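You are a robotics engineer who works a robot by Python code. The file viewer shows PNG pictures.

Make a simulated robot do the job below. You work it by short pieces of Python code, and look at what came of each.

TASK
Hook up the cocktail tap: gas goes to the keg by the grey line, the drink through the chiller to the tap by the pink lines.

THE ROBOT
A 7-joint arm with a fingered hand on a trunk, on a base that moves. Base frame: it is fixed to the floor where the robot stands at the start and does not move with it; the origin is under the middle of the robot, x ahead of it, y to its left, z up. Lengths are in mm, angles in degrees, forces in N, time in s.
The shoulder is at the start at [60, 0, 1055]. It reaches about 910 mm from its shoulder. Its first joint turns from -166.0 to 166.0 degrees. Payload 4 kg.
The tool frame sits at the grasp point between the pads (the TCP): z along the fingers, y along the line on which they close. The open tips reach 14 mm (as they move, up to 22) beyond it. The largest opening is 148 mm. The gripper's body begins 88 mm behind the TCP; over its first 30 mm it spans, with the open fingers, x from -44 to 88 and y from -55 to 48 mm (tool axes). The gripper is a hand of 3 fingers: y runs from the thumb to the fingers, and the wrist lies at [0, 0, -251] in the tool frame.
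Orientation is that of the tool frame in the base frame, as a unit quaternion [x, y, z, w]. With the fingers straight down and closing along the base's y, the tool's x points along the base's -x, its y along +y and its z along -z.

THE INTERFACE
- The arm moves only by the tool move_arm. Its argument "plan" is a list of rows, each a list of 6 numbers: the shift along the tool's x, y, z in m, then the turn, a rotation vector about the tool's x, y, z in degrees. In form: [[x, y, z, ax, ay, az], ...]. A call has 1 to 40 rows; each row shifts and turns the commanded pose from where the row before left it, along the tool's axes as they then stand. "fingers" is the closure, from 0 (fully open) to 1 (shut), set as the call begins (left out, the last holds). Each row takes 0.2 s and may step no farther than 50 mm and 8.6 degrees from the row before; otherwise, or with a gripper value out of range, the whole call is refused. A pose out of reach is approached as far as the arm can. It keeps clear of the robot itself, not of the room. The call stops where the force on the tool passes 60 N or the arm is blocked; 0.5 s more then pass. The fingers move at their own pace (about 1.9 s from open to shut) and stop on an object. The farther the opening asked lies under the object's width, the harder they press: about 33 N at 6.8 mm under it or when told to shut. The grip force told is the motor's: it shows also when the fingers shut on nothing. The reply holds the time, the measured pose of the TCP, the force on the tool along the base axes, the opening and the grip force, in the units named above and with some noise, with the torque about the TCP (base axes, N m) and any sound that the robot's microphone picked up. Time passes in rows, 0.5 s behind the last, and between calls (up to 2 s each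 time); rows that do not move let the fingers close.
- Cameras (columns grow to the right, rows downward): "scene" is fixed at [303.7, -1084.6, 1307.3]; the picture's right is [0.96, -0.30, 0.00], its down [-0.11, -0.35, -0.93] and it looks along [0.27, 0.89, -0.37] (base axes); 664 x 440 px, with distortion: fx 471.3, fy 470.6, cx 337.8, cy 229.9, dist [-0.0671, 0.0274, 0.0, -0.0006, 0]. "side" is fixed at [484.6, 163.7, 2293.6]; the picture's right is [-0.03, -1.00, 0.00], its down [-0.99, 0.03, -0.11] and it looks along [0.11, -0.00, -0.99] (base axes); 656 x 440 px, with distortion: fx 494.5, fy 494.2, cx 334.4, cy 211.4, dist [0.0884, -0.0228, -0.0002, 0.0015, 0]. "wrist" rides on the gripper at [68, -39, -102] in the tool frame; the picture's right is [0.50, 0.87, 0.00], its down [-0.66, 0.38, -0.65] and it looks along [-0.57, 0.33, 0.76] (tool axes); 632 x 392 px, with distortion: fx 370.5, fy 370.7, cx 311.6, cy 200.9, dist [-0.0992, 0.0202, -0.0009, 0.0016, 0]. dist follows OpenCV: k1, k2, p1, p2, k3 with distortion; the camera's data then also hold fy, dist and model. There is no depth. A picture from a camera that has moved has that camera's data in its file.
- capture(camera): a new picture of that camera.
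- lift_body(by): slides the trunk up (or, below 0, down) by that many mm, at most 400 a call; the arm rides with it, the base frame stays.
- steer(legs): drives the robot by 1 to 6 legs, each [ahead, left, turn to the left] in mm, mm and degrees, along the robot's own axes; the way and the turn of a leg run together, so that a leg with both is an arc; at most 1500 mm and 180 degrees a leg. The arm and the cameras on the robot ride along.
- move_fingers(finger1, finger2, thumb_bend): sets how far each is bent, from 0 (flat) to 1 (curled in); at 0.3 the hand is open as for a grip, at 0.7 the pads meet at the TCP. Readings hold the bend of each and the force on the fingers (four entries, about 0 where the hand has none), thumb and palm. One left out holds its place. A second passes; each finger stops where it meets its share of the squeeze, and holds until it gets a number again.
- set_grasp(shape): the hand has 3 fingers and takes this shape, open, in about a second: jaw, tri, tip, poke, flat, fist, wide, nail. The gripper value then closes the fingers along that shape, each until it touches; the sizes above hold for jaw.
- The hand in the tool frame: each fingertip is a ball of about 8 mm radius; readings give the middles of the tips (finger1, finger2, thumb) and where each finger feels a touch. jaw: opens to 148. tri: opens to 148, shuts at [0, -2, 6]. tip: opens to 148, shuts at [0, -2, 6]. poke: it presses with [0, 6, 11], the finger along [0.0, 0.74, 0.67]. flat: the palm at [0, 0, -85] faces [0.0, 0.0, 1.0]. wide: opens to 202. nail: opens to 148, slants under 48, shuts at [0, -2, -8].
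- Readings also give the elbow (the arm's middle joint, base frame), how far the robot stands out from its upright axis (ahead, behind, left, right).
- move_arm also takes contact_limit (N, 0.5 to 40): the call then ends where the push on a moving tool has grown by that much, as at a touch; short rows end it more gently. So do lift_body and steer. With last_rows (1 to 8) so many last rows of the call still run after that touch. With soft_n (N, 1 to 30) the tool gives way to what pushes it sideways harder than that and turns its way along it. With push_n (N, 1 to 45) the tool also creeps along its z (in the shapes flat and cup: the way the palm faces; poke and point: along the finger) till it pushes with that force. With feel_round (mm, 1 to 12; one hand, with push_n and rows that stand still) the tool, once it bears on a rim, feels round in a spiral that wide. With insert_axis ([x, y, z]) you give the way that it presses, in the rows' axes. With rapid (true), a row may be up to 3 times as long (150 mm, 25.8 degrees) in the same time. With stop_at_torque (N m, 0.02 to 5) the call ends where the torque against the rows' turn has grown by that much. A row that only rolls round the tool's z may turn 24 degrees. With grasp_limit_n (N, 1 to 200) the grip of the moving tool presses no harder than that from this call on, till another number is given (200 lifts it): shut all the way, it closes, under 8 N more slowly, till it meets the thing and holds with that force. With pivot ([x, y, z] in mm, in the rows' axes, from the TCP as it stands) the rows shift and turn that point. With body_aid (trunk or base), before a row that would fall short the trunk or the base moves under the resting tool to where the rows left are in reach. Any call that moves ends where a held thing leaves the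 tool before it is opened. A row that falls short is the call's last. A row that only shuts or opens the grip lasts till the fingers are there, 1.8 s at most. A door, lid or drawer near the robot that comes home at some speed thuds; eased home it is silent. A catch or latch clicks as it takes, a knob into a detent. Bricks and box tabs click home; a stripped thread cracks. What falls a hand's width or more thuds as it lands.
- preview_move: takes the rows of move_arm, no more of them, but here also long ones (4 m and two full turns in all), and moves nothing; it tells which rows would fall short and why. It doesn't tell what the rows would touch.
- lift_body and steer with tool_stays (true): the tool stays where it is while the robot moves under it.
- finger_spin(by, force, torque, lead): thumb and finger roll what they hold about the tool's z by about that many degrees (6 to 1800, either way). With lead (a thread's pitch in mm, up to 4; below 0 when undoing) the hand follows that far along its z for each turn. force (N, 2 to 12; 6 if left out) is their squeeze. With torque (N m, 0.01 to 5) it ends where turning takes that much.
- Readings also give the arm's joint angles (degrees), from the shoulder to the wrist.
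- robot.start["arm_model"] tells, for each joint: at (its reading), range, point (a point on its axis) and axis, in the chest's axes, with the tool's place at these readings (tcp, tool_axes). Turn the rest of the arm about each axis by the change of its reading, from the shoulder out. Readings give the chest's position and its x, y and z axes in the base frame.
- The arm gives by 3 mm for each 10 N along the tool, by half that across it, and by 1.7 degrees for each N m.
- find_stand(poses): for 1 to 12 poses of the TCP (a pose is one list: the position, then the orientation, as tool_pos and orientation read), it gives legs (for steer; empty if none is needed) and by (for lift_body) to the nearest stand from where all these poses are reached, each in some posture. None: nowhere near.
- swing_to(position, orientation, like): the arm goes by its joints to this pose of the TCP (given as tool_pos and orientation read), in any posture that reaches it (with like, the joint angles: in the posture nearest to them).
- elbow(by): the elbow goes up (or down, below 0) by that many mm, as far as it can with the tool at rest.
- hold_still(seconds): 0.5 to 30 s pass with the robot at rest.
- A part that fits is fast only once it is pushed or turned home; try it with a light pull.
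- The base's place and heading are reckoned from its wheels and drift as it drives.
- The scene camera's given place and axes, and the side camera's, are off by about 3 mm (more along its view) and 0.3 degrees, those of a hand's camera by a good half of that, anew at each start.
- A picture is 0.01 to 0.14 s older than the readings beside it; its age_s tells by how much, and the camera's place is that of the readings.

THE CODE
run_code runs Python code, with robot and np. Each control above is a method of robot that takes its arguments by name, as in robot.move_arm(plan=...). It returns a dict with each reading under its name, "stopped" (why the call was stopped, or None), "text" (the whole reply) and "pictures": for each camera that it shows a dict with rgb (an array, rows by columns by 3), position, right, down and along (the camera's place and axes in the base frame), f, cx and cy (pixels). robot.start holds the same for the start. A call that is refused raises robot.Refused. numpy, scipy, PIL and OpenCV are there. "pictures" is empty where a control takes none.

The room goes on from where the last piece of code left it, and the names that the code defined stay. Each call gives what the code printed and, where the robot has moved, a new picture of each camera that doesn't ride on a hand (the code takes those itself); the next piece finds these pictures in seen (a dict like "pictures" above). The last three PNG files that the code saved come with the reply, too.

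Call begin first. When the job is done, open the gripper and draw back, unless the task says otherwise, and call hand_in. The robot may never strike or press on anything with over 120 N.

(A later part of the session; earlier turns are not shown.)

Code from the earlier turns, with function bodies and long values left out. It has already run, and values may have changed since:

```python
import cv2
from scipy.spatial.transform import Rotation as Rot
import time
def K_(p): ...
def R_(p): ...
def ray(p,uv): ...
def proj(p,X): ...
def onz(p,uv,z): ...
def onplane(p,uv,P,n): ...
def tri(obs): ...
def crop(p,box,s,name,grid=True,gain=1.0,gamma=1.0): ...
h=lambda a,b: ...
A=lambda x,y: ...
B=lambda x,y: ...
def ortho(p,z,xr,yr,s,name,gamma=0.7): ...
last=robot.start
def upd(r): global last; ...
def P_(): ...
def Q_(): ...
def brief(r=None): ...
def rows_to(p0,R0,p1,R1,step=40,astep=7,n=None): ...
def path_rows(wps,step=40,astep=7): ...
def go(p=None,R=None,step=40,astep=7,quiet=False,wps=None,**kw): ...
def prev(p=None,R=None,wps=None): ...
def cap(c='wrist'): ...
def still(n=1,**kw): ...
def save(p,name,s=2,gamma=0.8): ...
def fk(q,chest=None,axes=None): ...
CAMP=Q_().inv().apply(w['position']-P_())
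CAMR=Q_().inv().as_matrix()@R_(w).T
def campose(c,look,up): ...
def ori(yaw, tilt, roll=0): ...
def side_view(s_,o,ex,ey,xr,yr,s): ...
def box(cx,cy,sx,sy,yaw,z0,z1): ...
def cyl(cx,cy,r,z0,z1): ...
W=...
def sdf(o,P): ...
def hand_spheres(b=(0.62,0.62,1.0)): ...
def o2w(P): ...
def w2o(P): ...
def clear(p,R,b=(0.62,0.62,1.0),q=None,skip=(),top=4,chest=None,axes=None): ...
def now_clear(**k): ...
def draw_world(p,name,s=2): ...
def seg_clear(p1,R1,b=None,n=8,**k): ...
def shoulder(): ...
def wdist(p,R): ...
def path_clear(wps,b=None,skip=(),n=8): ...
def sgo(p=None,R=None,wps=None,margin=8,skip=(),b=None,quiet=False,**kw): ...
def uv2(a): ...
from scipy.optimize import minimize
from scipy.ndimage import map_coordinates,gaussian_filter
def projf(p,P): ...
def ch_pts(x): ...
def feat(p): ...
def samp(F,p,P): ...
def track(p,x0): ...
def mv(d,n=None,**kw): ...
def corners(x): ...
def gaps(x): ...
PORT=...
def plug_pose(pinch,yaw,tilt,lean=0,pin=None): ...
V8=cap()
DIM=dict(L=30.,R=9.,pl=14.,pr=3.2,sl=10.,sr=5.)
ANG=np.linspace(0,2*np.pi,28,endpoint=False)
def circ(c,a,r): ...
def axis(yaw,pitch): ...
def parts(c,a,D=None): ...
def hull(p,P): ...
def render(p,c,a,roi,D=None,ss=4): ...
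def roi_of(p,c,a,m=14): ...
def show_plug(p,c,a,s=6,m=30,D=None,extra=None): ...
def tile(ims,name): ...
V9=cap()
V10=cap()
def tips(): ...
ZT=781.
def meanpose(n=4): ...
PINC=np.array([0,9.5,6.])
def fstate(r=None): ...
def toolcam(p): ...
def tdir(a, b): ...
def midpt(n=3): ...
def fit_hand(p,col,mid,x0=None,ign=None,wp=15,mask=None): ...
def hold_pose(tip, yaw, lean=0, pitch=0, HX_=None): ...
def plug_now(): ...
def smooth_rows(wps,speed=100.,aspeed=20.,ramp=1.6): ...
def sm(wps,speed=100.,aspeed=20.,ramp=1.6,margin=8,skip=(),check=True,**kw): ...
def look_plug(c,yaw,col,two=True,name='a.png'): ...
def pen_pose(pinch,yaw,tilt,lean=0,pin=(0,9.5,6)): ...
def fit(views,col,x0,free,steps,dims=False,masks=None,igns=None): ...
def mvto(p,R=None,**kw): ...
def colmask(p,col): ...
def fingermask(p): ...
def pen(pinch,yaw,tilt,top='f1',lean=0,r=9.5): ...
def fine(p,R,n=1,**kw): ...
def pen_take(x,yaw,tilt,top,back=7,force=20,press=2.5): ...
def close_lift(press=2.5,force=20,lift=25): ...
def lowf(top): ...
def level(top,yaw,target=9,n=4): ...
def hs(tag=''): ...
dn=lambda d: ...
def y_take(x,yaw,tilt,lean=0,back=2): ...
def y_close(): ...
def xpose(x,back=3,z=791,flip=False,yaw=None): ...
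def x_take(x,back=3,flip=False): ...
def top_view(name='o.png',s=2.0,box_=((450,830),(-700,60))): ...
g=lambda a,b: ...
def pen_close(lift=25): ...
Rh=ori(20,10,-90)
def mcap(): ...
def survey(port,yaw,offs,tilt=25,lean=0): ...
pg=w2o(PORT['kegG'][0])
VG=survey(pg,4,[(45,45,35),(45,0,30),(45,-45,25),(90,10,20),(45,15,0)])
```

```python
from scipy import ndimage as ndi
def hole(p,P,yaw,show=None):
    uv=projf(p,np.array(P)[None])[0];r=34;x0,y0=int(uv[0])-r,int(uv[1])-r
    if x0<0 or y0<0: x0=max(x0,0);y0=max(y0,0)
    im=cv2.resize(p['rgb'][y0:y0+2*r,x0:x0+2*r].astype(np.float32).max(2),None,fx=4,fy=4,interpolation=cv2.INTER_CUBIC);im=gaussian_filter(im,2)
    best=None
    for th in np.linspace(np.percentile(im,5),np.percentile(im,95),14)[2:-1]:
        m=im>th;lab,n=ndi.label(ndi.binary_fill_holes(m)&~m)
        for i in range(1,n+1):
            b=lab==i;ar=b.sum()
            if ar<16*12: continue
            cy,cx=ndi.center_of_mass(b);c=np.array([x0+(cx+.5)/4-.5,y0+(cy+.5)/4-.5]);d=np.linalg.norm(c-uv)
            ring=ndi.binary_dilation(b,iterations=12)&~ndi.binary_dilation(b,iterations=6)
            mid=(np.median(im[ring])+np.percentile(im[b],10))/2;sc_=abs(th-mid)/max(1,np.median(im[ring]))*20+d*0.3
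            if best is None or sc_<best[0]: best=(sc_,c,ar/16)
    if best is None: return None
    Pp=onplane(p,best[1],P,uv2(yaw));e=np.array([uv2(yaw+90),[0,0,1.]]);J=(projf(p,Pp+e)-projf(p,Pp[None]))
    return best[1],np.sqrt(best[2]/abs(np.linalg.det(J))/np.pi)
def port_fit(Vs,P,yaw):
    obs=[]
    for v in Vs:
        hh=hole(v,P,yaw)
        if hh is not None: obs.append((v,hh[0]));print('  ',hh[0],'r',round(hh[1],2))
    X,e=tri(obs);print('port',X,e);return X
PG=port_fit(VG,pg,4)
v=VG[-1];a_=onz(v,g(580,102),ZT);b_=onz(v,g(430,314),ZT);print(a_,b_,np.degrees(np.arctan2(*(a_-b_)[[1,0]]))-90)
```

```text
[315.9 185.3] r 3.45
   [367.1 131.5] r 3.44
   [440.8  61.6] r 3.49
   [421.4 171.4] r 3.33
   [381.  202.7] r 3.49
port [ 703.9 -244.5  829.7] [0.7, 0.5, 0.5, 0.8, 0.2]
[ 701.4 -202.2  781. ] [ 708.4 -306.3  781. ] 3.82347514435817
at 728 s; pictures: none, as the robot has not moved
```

```python
upd(robot.move_fingers(finger1=0.6,finger2=0.6,thumb_bend=1.0))
sgo(wps=[(P_()+[-50,0,50],None),plug_pose([620,-300,880],50,20)],step=25);Va=mcap()
p,R=plug_pose([632,-297,835],98,25,pin=PINC);sgo(p,R,step=25);Vb=mcap()
x_,cst=fit([Va,Vb],'grey',[634,-292,789.5,98,0,30,8.3],[0,1,2,3,5,6],[2,2,2,4,1,.5],dims=True);print(x_,cst)
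xg,cst=fit([Vb],'grey',[634,-292,789.3,98,0],[0,1,3],[2,2,4]);print(xg,cst)
tile([show_plug(v,x_[:3],axis(*x_[3:5]),5,20,D=dict(DIM,L=x_[5],R=x_[6])) for v in (Va,Vb)],'b.png')
```

```text
at [ 615.1 -305.8  882.3] q [30.1, 40.3, 39.5, 100.7, -16.5, 33.1, -37.5] F [0.9, 0.1, -0.3] path [(37, 'kegbase', 'f1tip', 0.12), (42, 'keg', 'f2', 0.12)] now [(45, 'keg', 'f2'), (60, 'kegbase', 'f2')]
at [ 634.  -308.6  837.6] q [33.7, 65.2, 52.9, 75.4, -25.4, 60.3, -85.6] F [0.3, -0.4, 0.1] path [(18, 'keg', 'f2', 1.0), (23, 'kegbase', 'f2', 1.0)] now [(18, 'keg', 'f2'), (23, 'kegbase', 'f2')]
[ 633.8 -293.7  791.6   99.3    0.    28.4    7.6] 472.8
[ 635.2 -291.1  789.3   97.3    0. ] 392.9
at 736 s; pictures: scene, side, b.png
```

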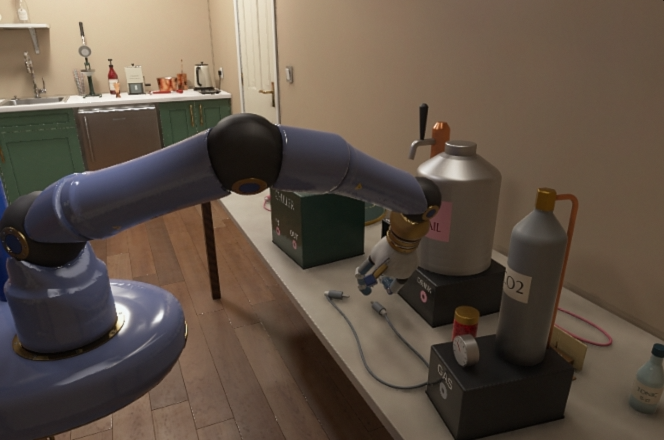

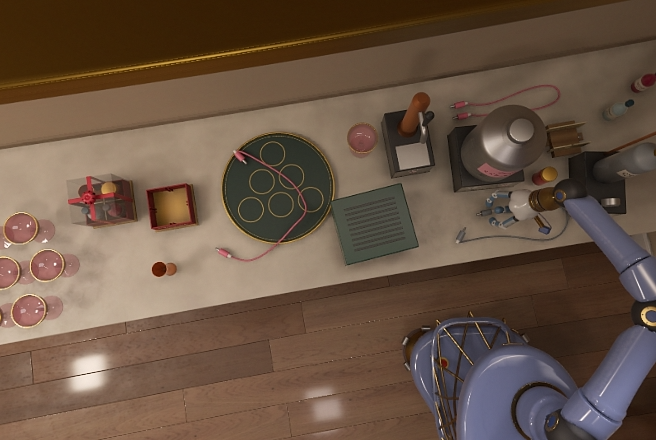

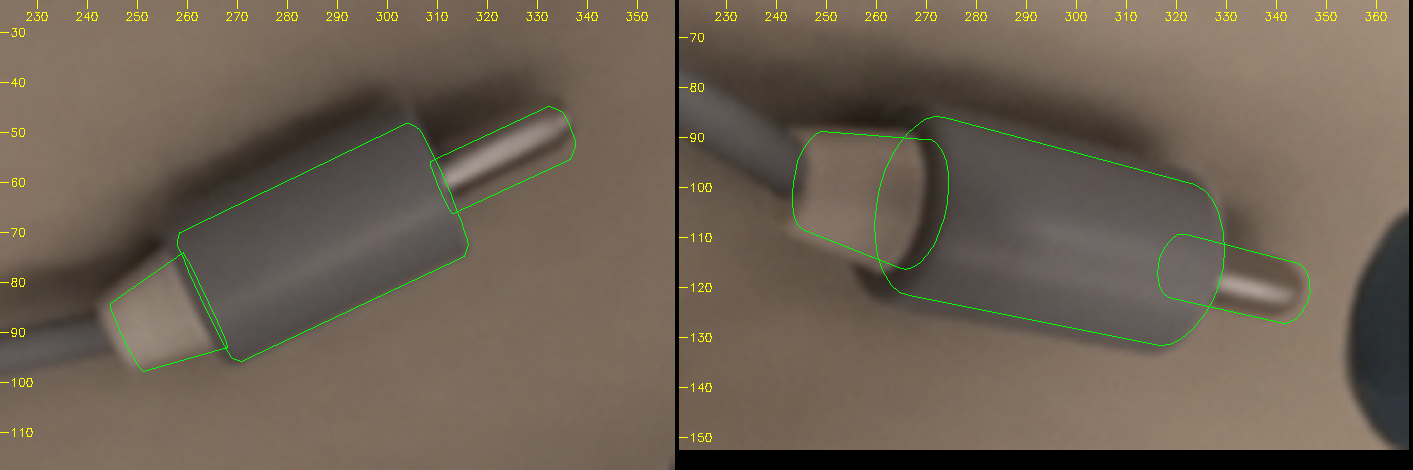

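```python
def lab_(p):
    if 'lab' not in p:
        im=np.log(p['rgb'].astype(float)+12);L=im.mean(2)
        p['lab']=np.stack([gaussian_filter(L,0.7),gaussian_filter(im[...,0]-im[...,2],0.9)*2.5,gaussian_filter(im[...,0]+im[...,2]-2*im[...,1],0.9)*1.2])
    return p['lab']
def contour(p,c,a,D):
    pa=parts(c,a,D);H={k:hull(p,P) for k,P in pa.items()};rear=(p['position']-c)@a<0
    order=['relief','body','pin'] if rear else ['pin','body','relief'];out=[]
    for i,k in enumerate(order):
        Hh=H[k];E=np.roll(Hh,-1,0)-Hh;Ls=np.linalg.norm(E,axis=1);S=np.r_[0,np.cumsum(Ls)];n={'body':110,'pin':60,'relief':60}[k]
        s=(np.arange(n)+.5)*S[-1]/n;j=np.clip(np.searchsorted(S,s)-1,0,len(E)-1);pts=Hh[j]+E[j]*((s-S[j])/np.maximum(Ls[j],1e-6))[:,None];N=np.stack([E[j,1],-E[j,0]],1)/np.maximum(Ls[j],1e-6)[:,None]
        ok=np.ones(n,bool)
        for k2 in order[:i]:
            H2=H[k2];E2=np.roll(H2,-1,0)-H2;cr=E2[None,:,0]*(pts[:,None,1]-H2[None,:,1])-E2[None,:,1]*(pts[:,None,0]-H2[None,:,0])
            ok&=~((cr>=0).all(1)|(cr<=0).all(1))
        out.append((pts[ok],N[ok]))
    return np.vstack([o[0] for o in out]),np.vstack([o[1] for o in out])
def escore(p,c,a,D,w):
    pts,N=contour(p,c,a,D);Lb=lab_(p)
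    if 'fm' not in p: p['fm']=cv2.dilate(fingermask(p).astype(np.uint8),np.ones((3,3),np.uint8)).astype(float)
    g1=[map_coordinates(Lb[i],[(pts+N*w)[:,1],(pts+N*w)[:,0]],order=1,mode='nearest')-map_coordinates(Lb[i],[(pts-N*w)[:,1],(pts-N*w)[:,0]],order=1,mode='nearest') for i in range(3)]
    g=np.sqrt(np.sum(np.square(g1),0));fm=map_coordinates(p['fm'],[(pts-N*2)[:,1],(pts-N*2)[:,0]],order=1,mode='nearest')
    v=np.tanh(g/0.22);return (v*(1-fm)+0.35*fm).sum()
def efit(views,x0,free,steps,dirf=axis,D0=None,dfree=(),prior=None,ws=(2.0,1.0)):
    x0=np.array(x0,float);D=dict(D0 or DIM);y=np.r_[x0[free],[D[k] for k in dfree]];st=np.r_[steps,[0.5]*len(dfree)]
    def unpack(y):
        x=x0.copy();x[free]=y[:len(free)];return x,dict(D,**dict(zip(dfree,y[len(free):])))
    for it,w in enumerate(ws):
        def cost(y):
            x,Dd=unpack(y);a=dirf(*x[3:5]);return -sum(escore(v,x[:3],a,Dd,w) for v in views)+(prior(x) if prior else 0)
        best=None
        for k in range(3 if it==0 else 2):
            ys=y+(np.random.randn(len(y))*st*0.4/(1+it) if k else 0)
            res=minimize(cost,ys,method='Nelder-Mead',options=dict(initial_simplex=ys+np.vstack([0*y,np.diag(st/(1+2*it))]),xatol=0.02,fatol=0.02,maxfev=700))
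            if best is None or res.fun<best.fun: best=res
        y=best.x
    x,Dd=unpack(y);return x,Dd,round(-best.fun,1)
t=time.time()
x_,Dg,s=efit([Va,Vb],[634,-292,789.5,98,0],[0,1,2,3],[1,1,1,3],dfree=('L','R','pl','pr','sl','sr'));print(x_,{k:round(v,1) for k,v in Dg.items()},s,time.time()-t)
tile([show_plug(v,x_[:3],axis(*x_[3:5]),5,20,D=Dg) for v in (Va,Vb)],'b.png')
xp,Dp,s=efit([V8,V9,V10],[538.4,549.1,788,77.3,0],[0,1,2,3],[1,1,1,3],dfree=('L','R','pl','pr','sl','sr'));print(xp,{k:round(v,1) for k,v in Dp.items()},s)
tile([show_plug(v,xp[:3],axis(*xp[3:5]),4,15,D=Dp) for v in (V8,V9,V10)],'a.png')
```

```text
[ 634.2 -294.3  790.5   99.7    0. ] {'L': np.float64(30.0), 'R': np.float64(8.4), 'pl': np.float64(15.3), 'pr': np.float64(2.2), 'sl': np.float64(9.3), 'sr': np.float64(5.1)} 289.5 8.269836187362671
[538.5 548.9 787.2  78.7   0. ] {'L': np.float64(30.5), 'R': np.float64(8.9), 'pl': np.float64(15.3), 'pr': np.float64(2.7), 'sl': np.float64(9.2), 'sr': np.float64(5.1)} 507.1
at 736 s; pictures: b.png, a.png
```

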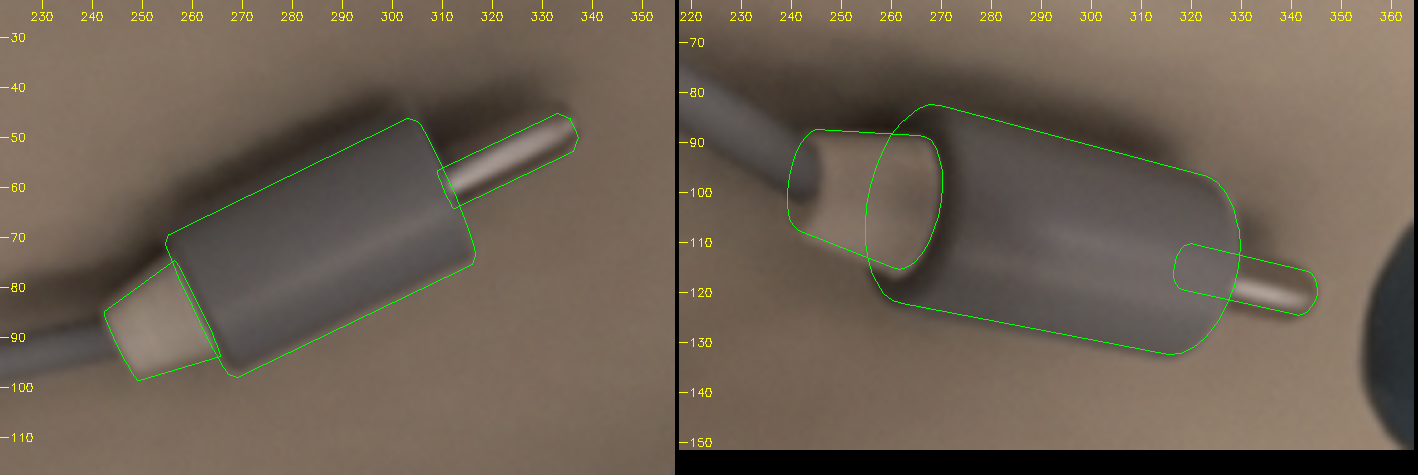

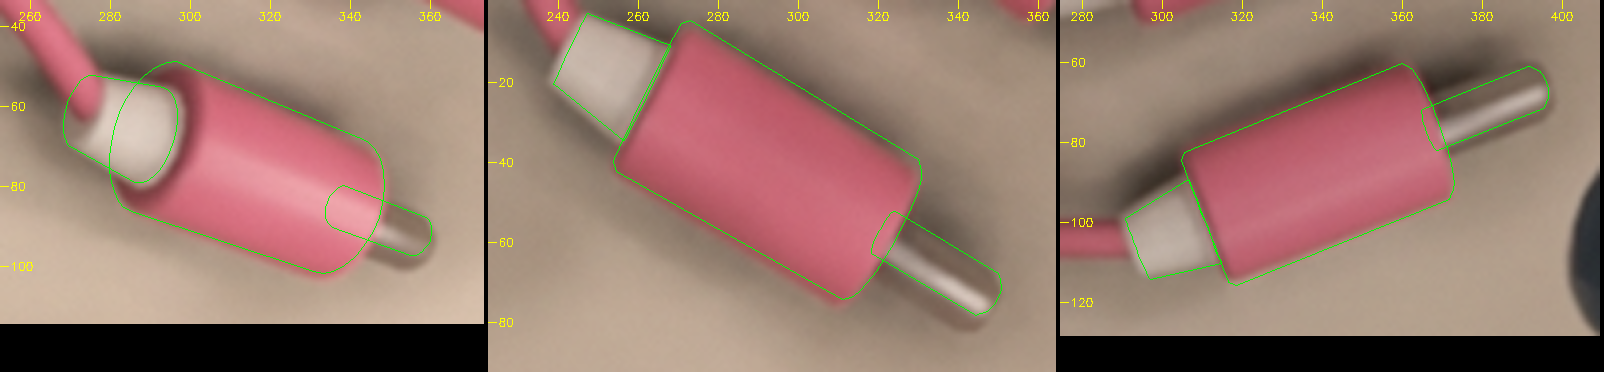

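```python
DG=dict(L=30.,R=8.6,pl=15.3,pr=2.5,sl=9.3,sr=5.1);DP=dict(DG,pr=3.5,R=8.7);DIM=dict(DG)
xg,_,s=efit([Vb],[634.2,-294.3,789.6,99.7,0],[0,1,3],[1,1,3]);print(xg,s)
def y_take(x,yaw,tilt,lean=0,back=6):
    pinch=x[:3]-uv2(x[3])*back;pinch[2]=791
    p,R=plug_pose(pinch,yaw,tilt,lean,pin=PINC);print(clear(p,R,last['bend'],skip=['table']))
    go(p+[0,0,25],R,step=6,quiet=True,contact_limit=5)
    fine(p+[0,0,16],R,2,contact_limit=5)
    r=mv([0,0,-24],16,contact_limit=4);T=tips();print('touch',T[:2],'mid err',T[:2].mean(0)-pinch,r.get('touch'))
    level('th',yaw,4.5,3)
    mv([0,0,2.2],1)
y_take(xg,99,25)
def y_close(lift=20):
    still(1,grasp_limit_n=200);Va=cap()
    for b in (0.64,0.67,0.7):
        upd(robot.move_fingers(finger1=b,finger2=b));still(2);hs(b)
    Vb=cap()
    r=mv([0,0,lift],8);print(r['stopped']);still(3);hs('up')
    Vc=cap();tile([crop(v,(230,70,450,260),2.5,None,gamma=0.7) for v in (Va,Vb,Vc)],'a.png')
y_close()
```

```text
[ 634.9 -293.6  789.6  100.8    0. ] 139.4
[(16, 'kegbase', 'f2'), (24, 'keg', 'f2'), (50, 'keg2', 'f2'), (70, 'jar', 'palm')]
touch [[ 611.6 -302.1  790.9]
 [ 658.1 -292.7  790.8]] mid err [-1.1  2.  -0.2] None
  right 0.0 left 0.0 F [0.39, -0.14, 0.9] z [791.2 791.8]
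  right 2.5 left 1.1 F [0.23, 0.11, 4.1] z [790.8 790.8]
0.64 [[16.8, 10.1, 6.9], [-22.8, 17.1, 10.2], [-0.3, 28.2, -37.7]] [2.7, 1.3, 0.1] [[17.7, 5.6, 15.3], [-25.8, 13.4, 18.8], None] [-1.09, -0.98, 4.63] 2.2 35.9 None
0.67 [[11.6, 0.7, 2.4], [-16.2, 10.8, 7.7], [-0.3, 28.2, -37.7]] [3.4, 7.9, 0.0] [[7.8, 1.7, 7.4], [-16.0, 7.0, 13.4], None] [-1.12, 0.25, 7.47] 6.1 36.6 None
0.7 [[12.6, 16.9, 11.7], [-16.4, 8.4, 10.2], [-0.3, 28.2, -37.7]] [9.3, 13.8, 0.0] [[7.2, 14.2, 11.6], [-13.8, 7.7, 14.1], None] [0.03, 1.62, 12.51] 11.5 37.2 None
None
up [[-7.1, 7.0, 6.2], [2.4, -8.5, 3.8], [0.2, 28.8, -38.6]] [0.0, 0.0, 0.1] None [-0.28, -0.02, -0.12] 0.2 35.3 None
at 760 s; pictures: scene, side, a.png
```

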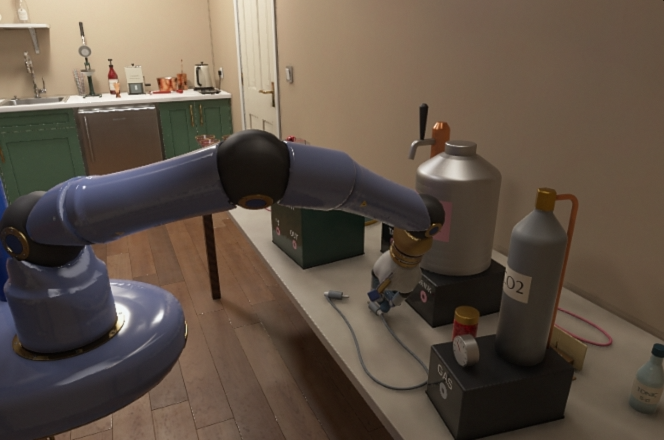

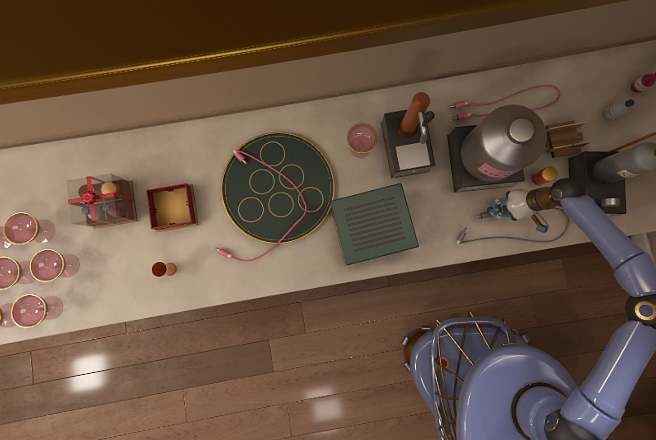

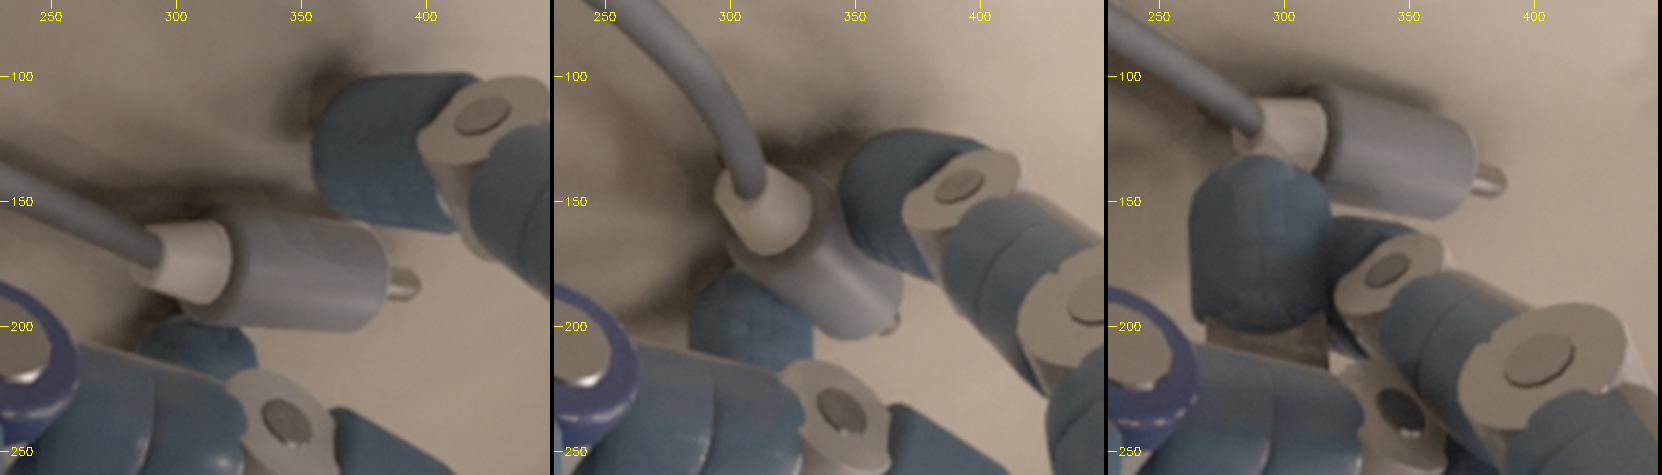

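```python
upd(robot.move_fingers(finger1=0.55,finger2=0.55))
mvto(P_()+[-8,0,35],None,step=8)
V=mcap();c0=onz(V,(345,60),789.6)
xg,cst=fit([V],'grey',[632,-290,789.6,100,0],[0,1,3],[4,4,10]);xg,_,s=efit([V],xg,[0,1,3],[1,1,3]);print(xg,s)
tile([show_plug(V,xg[:3],axis(*xg[3:5]),3,50)],'b.png')
p,R=xpose(xg,1.5,flip=True);print(clear(p,R,(0.595,)*3,skip=['table']))
```

```text
[ 621.4 -290.2  789.6  104.1    0. ] 129.3
[(28, 'kegbase', 'th'), (32, 'keg', 'cam'), (60, 'keg2', 'cam'), (92, 'jar', 'cam')]
at 763 s; pictures: scene, side, b.png
```

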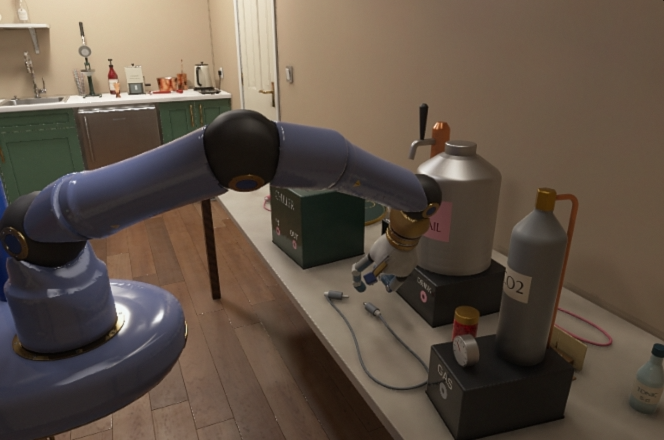

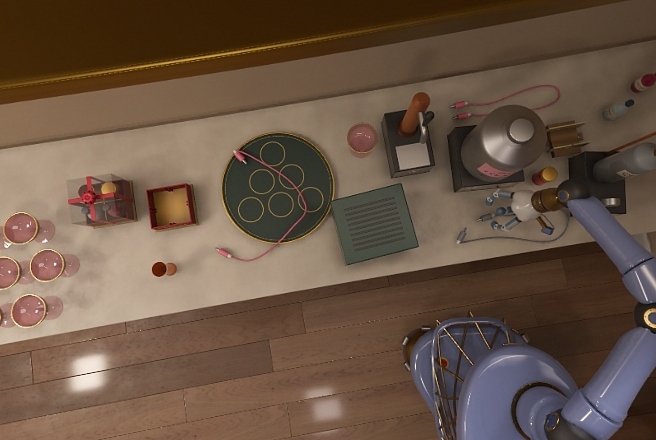

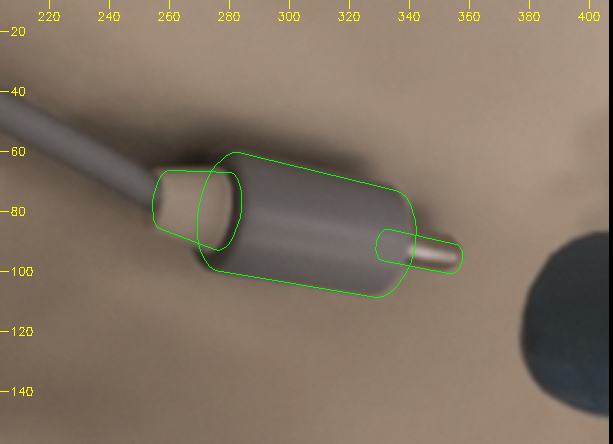

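```python
mvto(P_()+[-10,0,40],None)
upd(robot.set_grasp(shape='jaw'));still(6,fingers=0.74)
p,R=xpose(xg,1.5,flip=True,yaw=101)
sgo(wps=[(p+[-10,0,90],ori(101,10,-135)),(p+[0,0,80],R),(p+[0,0,32],R)],step=25)
V=mcap();xg,_,s=efit([V],xg,[0,1,3],[1.5,1.5,3]);print(xg,s)
tile([show_plug(V,xg[:3],axis(*xg[3:5]),3,50)],'b.png')
```

```text
at [ 616.  -293.3  830.1] q [27.2, 62.9, 58.6, 84.9, -56.9, 64.8, -148.0] F [-0.5, -0.1, -0.6] path [(27, 'keg', 'th', 1.88), (28, 'kegbase', 'th', 3.0)] now [(28, 'keg', 'th'), (29, 'kegbase', 'th')]
[ 620.2 -290.9  789.6  106.9    0. ] 136.0
at 774 s; pictures: scene, side, b.png
```

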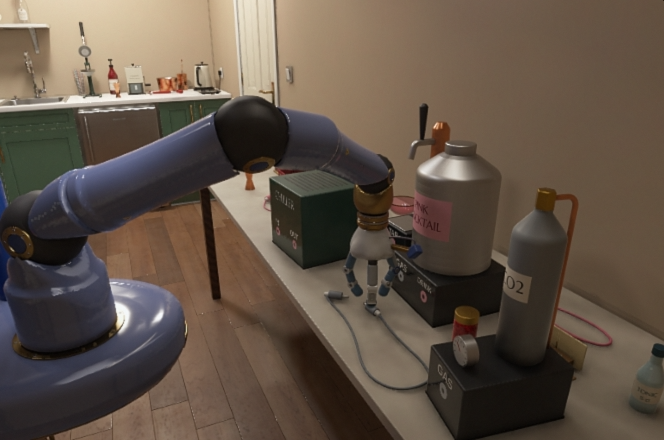

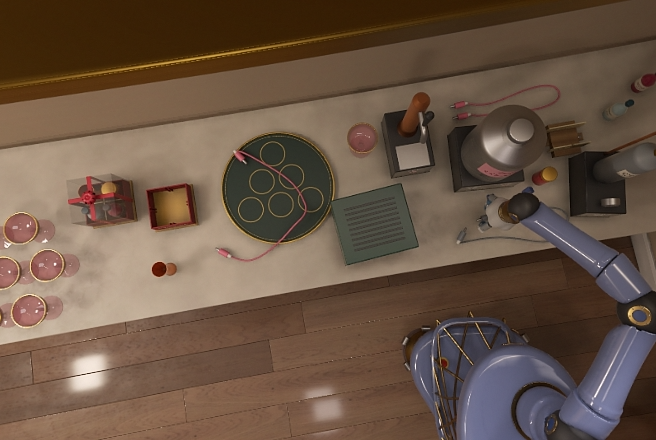

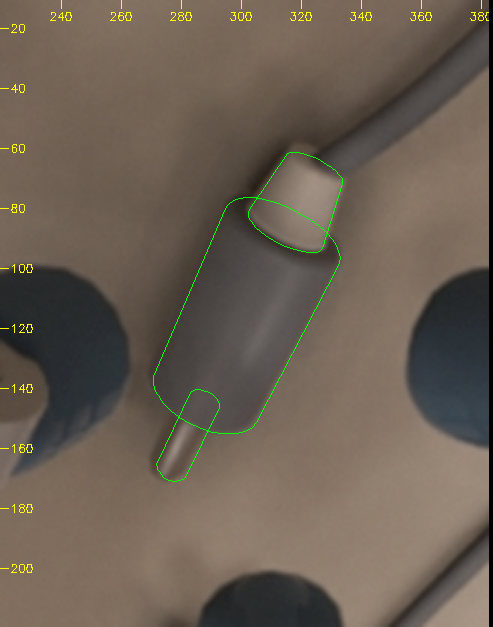

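```python
xg[3]=105
x_take(xg,1.5,flip=True)
```

```text
touch [[ 607.9 -321.   790.1]
 [ 596.9 -276.   789.5]
 [ 641.3 -287.8  789.7]] [None, [-22.0, 12.7, 14.9], [-1.0, -29.0, 15.1]] [-0.2 -1.4 -1.7]
shut [[12.1, 9.1, 4.0], [-7.3, 8.4, 2.5], [-0.8, -18.2, 5.3]] [10.9, 8.2, 19.3] [[8.9, 4.2, 3.3], [-5.5, 2.6, 2.8], [-1.2, -14.0, 6.1]] [-0.19, 0.01, 1.64] 14.3 20.4 None
wait [[11.6, 8.0, 3.0], [-9.8, 3.6, 2.8], [-0.8, -18.2, 5.3]] [12.4, 6.2, 18.3] [[9.9, 4.0, 4.4], [-10.2, 2.3, 3.0], [-0.5, -14.5, 5.6]] [-0.36, -0.3, 1.52] 14.1 21.0 None
None
up [[12.3, 9.3, 4.4], [-9.6, 5.2, 3.6], [-0.8, -18.2, 5.3]] [12.7, 7.0, 17.9] [[9.4, 4.1, 4.5], [-9.6, 2.3, 2.7], [-1.3, -13.9, 5.1]] [0.04, 0.31, -0.23] 13.6 21.3 None
at 788 s; pictures: scene, side, a.png
```

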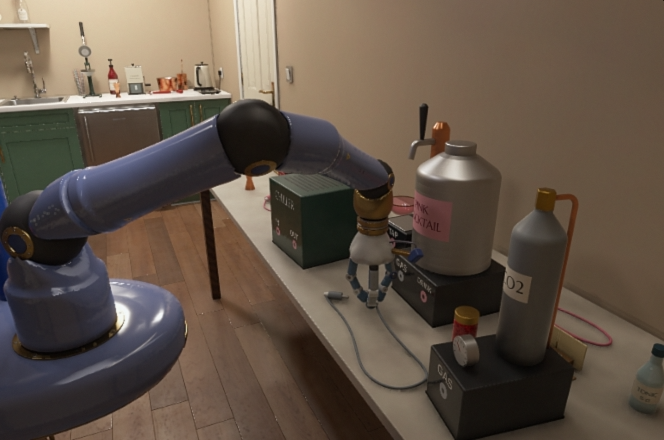

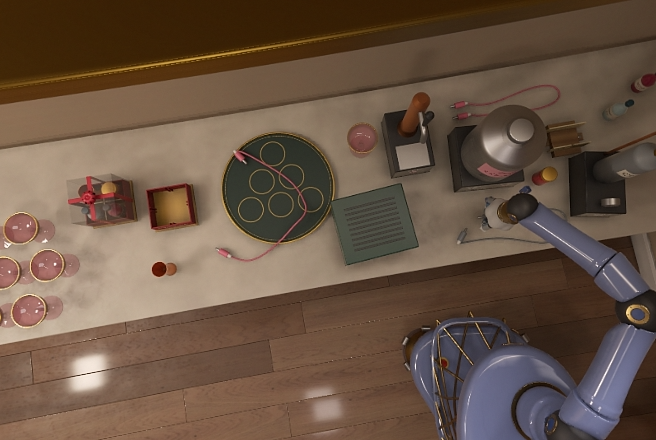

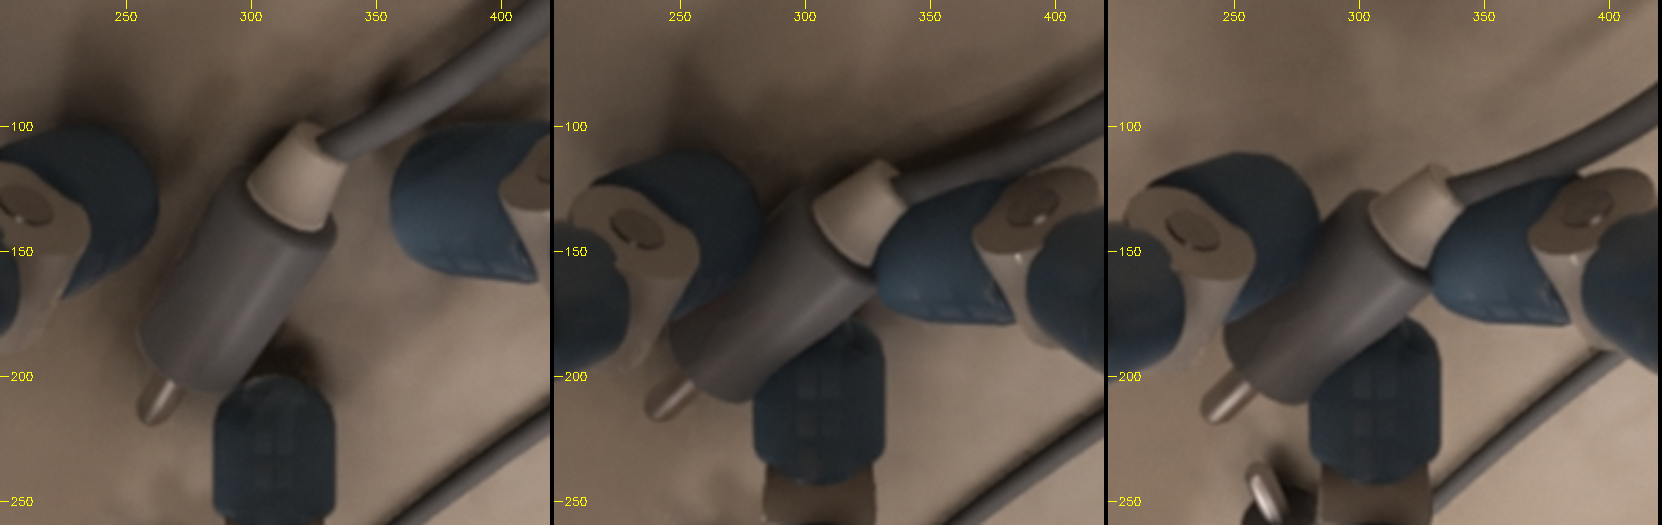

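```python
def hdir(az,el): return axis(az,el)
def touches(n=4):
    acc=[[],[],[]];ft=[]
    for i in range(n):
        r=still(1);ft.append(r['fingertips'])
        for k,t in enumerate(r.get('touch') or []):
            if t is not None: acc[k].append(t)
    return [np.mean(a,0) if a else None for a in acc],np.mean(ft,0)
def inhand(x0,V=None,D=None,use=(0,1,2),wt=1.0,steps=(1.5,1.5,1.5,5,5),name='a.png',extra=None):
    V=V or cap();q=toolcam(V);q.pop('lab',None);q.pop('fm',None);T,ft=touches();D=D or DIM
    def prior(x):
        a=hdir(*x[3:5]);c=0
        for k in use:
            if T[k] is None: continue
            d=T[k]-x[:3];s=d@a
            c+=wt*(np.linalg.norm(d-a*s)-(D['R']-0.3))**2
        return c
    x,_,s=efit([q],x0,[0,1,2,3,4],steps,dirf=hdir,D0=D,prior=prior)
    a=hdir(*x[3:5]);print('in hand',x,'score',s,'tip',x[:3]+a*(15+D['pl']),'touch s,r',[None if t is None else (round(float((t-x[:3])@a),1),round(float(np.linalg.norm(np.cross(t-x[:3],a))),1)) for t in T])
    if name: tile([show_plug(q,x[:3],a,6,25,D=D,extra=extra)],name)
    return x
HX=inhand([-5,-6,5,192,0],use=(1,2))
```

```text
in hand [ -7.2  -6.2   7.8 193.1  -2.2] score 125.6 tip [-36.7 -13.    6.7] touch s,r [(-18.8, 7.3), (1.3, 9.6), (-4.0, 9.6)]
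at 789 s; pictures: scene, side, a.png
```

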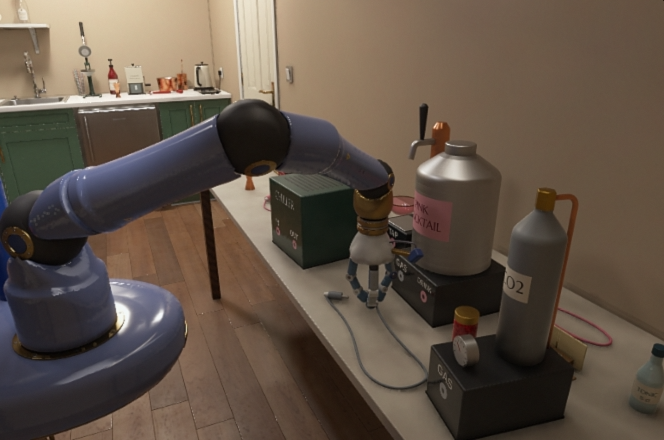

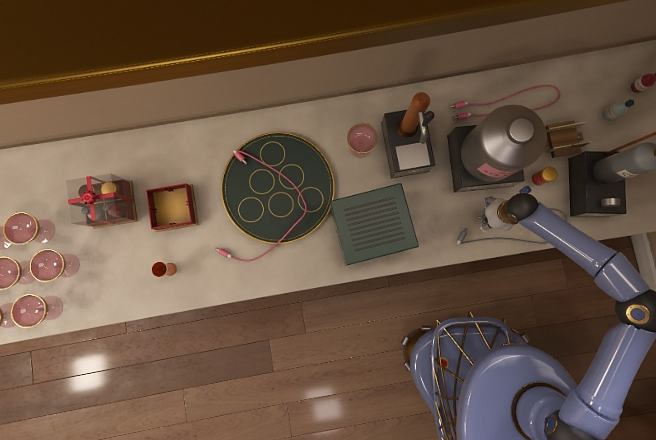

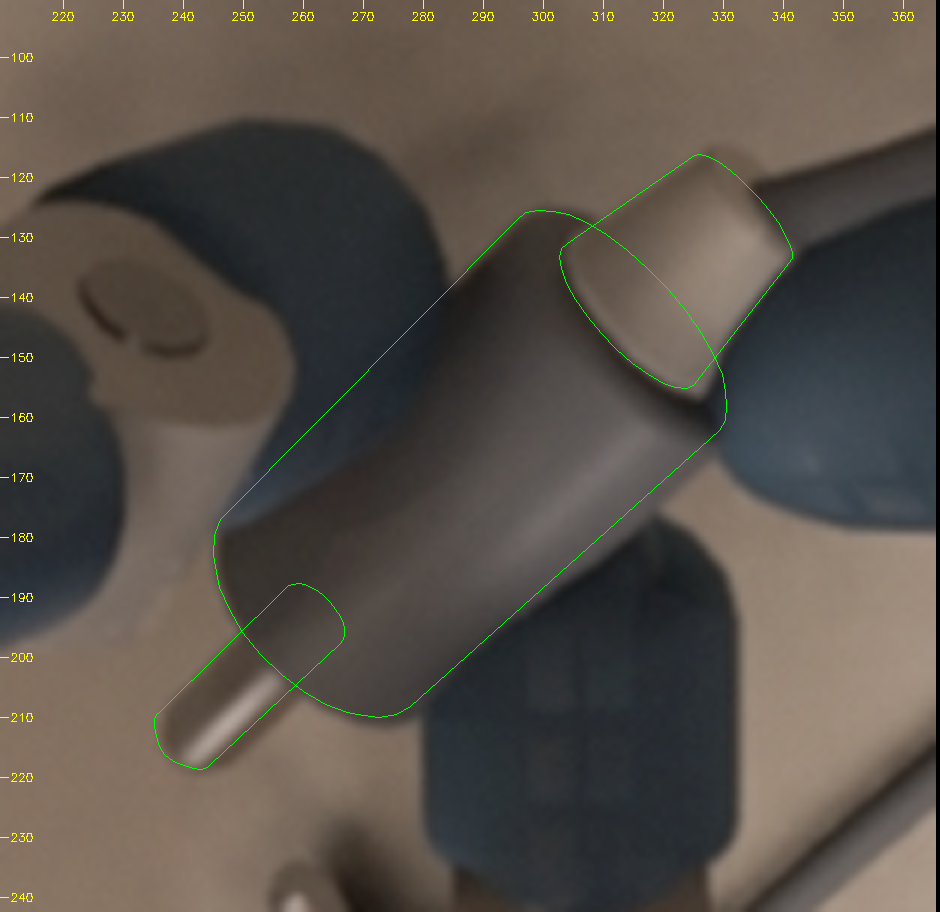

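```python
def hold_pose(tip,yaw,pitch=0,roll=0,hx=None):
    hx=HX if hx is None else hx
    a=hdir(*hx[3:5]);u=np.array([0,0,-1.]);u=u-a*(u@a);u/=np.linalg.norm(u);T=np.array([a,np.cross(u,a),u]).T
    R=Rot.from_euler('ZYX',[yaw,-pitch,roll],degrees=True)*Rot.from_matrix(T.T)
    return np.array(tip,float)-R.apply(hx[:3]+a*(15+DIM['pl'])),R
def plug_now(pose=None):
    p,R=pose or (P_(),Q_());a=R.apply(hdir(*HX[3:5]));return p+R.apply(HX[:3])+a*(15+DIM['pl']),round(float(np.degrees(np.arctan2(a[1],a[0]))),1),round(float(np.degrees(np.arcsin(a[2]))),1)
def rel(P,yaw,pose=None):
    t,yw,pt=plug_now(pose);d=t-P;return dict(depth=round(float(d@uv2(yaw)),1),left=round(float(d@uv2(yaw+90)),1),up=round(float(d[2]),1),dyaw=round(yw-yaw,1),pitch=pt)
YG=3.8
W['kegbase']=box(*(o2w(PG)[:2]+uv2(YG)[:2]*88.5-uv2(YG+90)[:2]*48),177,178,YG,ZT,869)
for pt in (5,8):
    for d in (0,6): print(pt,d,clear(*hold_pose(PG+uv2(YG)*d,YG,pt),last['bend']))
sm([(P_()+[0,0,40],None),hold_pose(PG-uv2(YG)*60+[0,-20,30],45,3),hold_pose(PG-uv2(YG)*25+[0,0,5],YG,7),hold_pose(PG-uv2(YG)*10,YG,7)],speed=50,aspeed=25,ramp=0.8)
def ring_pts(P,yaw,r): return P+r*(np.outer(np.cos(ANG),uv2(yaw+90))+np.outer(np.sin(ANG),[0,0,1]))
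def check(P,yaw,hr=3.45,refit=True,use=(1,2),**k):
    global HX
    V=mcap();pose=(V['tool_pos'],V['tool_R']);toT=lambda X:pose[1].inv().apply(X-pose[0])
    ex=[toT(ring_pts(P,yaw,hr)),toT(ring_pts(P,yaw,12)),toT(np.array([P,P-uv2(yaw)*50]))]
    if refit: HX=inhand(HX,V,use=use,extra=ex,steps=(1,1,1,3,3),**k)
    else: tile([show_plug(toolcam(V),HX[:3],hdir(*HX[3:5]),6,35,extra=ex)],'a.png')
    print(rel(P,yaw,pose));return V
V=check(PG,YG)
```

```text
5 0 [(3, 'kegbase', 'f2'), (5, 'keg', 'palm'), (33, 'keg2', 'palm'), (39, 'table', 'f1tip')]
5 6 [(-1, 'kegbase', 'f2'), (0, 'keg', 'palm'), (28, 'keg2', 'palm'), (39, 'table', 'f1tip')]
8 0 [(5, 'kegbase', 'f2'), (10, 'keg', 'palm'), (36, 'table', 'f1tip'), (38, 'keg2', 'palm')]
8 6 [(0, 'kegbase', 'f2'), (5, 'keg', 'palm'), (33, 'keg2', 'palm'), (36, 'table', 'f1tip')]
at [ 653.7 -242.6  831.8] q [11.8, 57.7, 41.7, 77.0, -43.6, 56.3, -68.5] path [(14, 'kegbase', 'f2', 4.0), (18, 'keg', 'palm', 4.0)] now [(13, 'kegbase', 'f2'), (19, 'keg', 'palm')]
in hand [ -7.1  -6.1   7.  192.7  -5.5] score 124.4 tip [-36.6 -12.7   4.1] touch s,r [(-18.8, 7.9), (1.0, 9.0), (-4.3, 9.6)]
{'depth': -11.1, 'left': 1.2, 'up': 1.3, 'dyaw': 0.7, 'pitch': 10.3}
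at 797 s; pictures: scene, side, a.png
```

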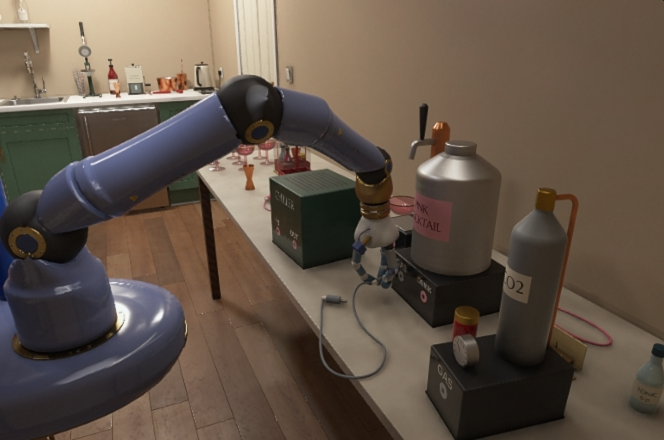

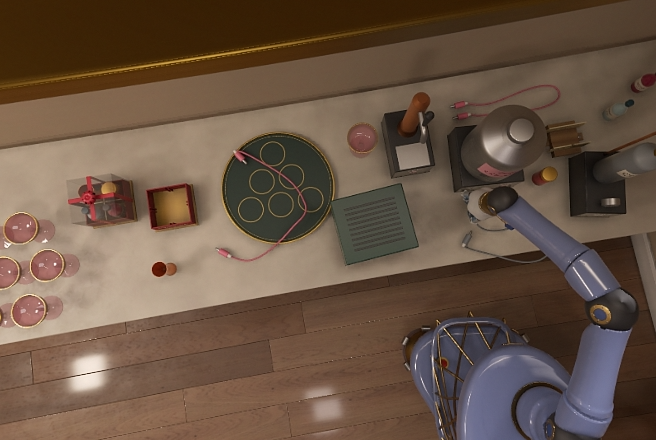

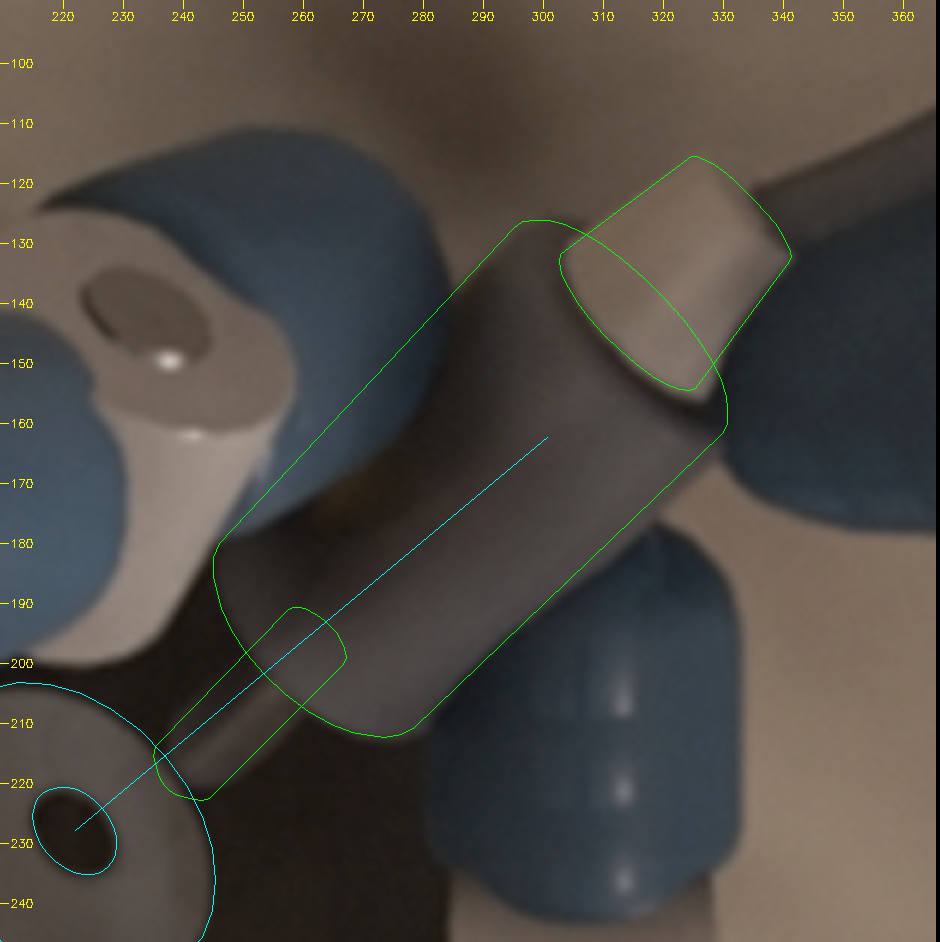

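```python
import inspect, time
print(DG,DP)
V=check(PG,YG,refit=False)
save(V,'b.png',2)
print(last['text'])
```

```text
{'L': 30.0, 'R': 8.6, 'pl': 15.3, 'pr': 2.5, 'sl': 9.3, 'sr': 5.1} {'L': 30.0, 'R': 8.7, 'pl': 15.3, 'pr': 3.5, 'sl': 9.3, 'sr': 5.1}
{'depth': -11.1, 'left': 1.2, 'up': 1.3, 'dyaw': 0.7, 'pitch': 10.3}
clock: 797.9
tool_pos: [653.8, -242.7, 831.9]
orientation: [-0.149, 0.988, -0.004, 0.042]
force: [0.0, -0.6, -1.0]
mean force: [0.09, 0.5, -0.22]
ft_torque: [0.01, 0.03, 0.01]
opening: 21.2
gripper_force: 14.2
shape: jaw
bend: [0.67, 0.69, 0.64]
finger forces: [12.1, 7.2, 0.0, 0.0, 17.5, 0.0]
fingertips: [[12.3, 9.3, 4.4], [-9.6, 5.2, 3.6], [-0.8, -18.2, 5.3]]
touch: [[10.3, 4.1, 3.9], [-9.9, 1.9, 4.2], [-0.5, -14.0, 4.6]]
joint angles: [11.9, 57.7, 41.7, 77.0, -43.6, 56.2, -68.5]
elbow: [382.8, -403.3, 1218.6]
joints allow a turn about the tool's z of: [300.0, -110.0]
trunk travel left (down, up): [-497.0, 93.0]
robot x, y, heading: [22.0, -369.5, 0.6]
stands out: [674.0, 347.0, 333.0, 325.0]
chest position: [24.9, -368.6, 1061.4]
chest axes: [[1.0, 0.0097, -0.0001], [-0.0097, 1.0, -0.0001], [0.0001, 0.0001, 1.0]]
at 798 s; pictures: scene, side, a.png, b.png
```

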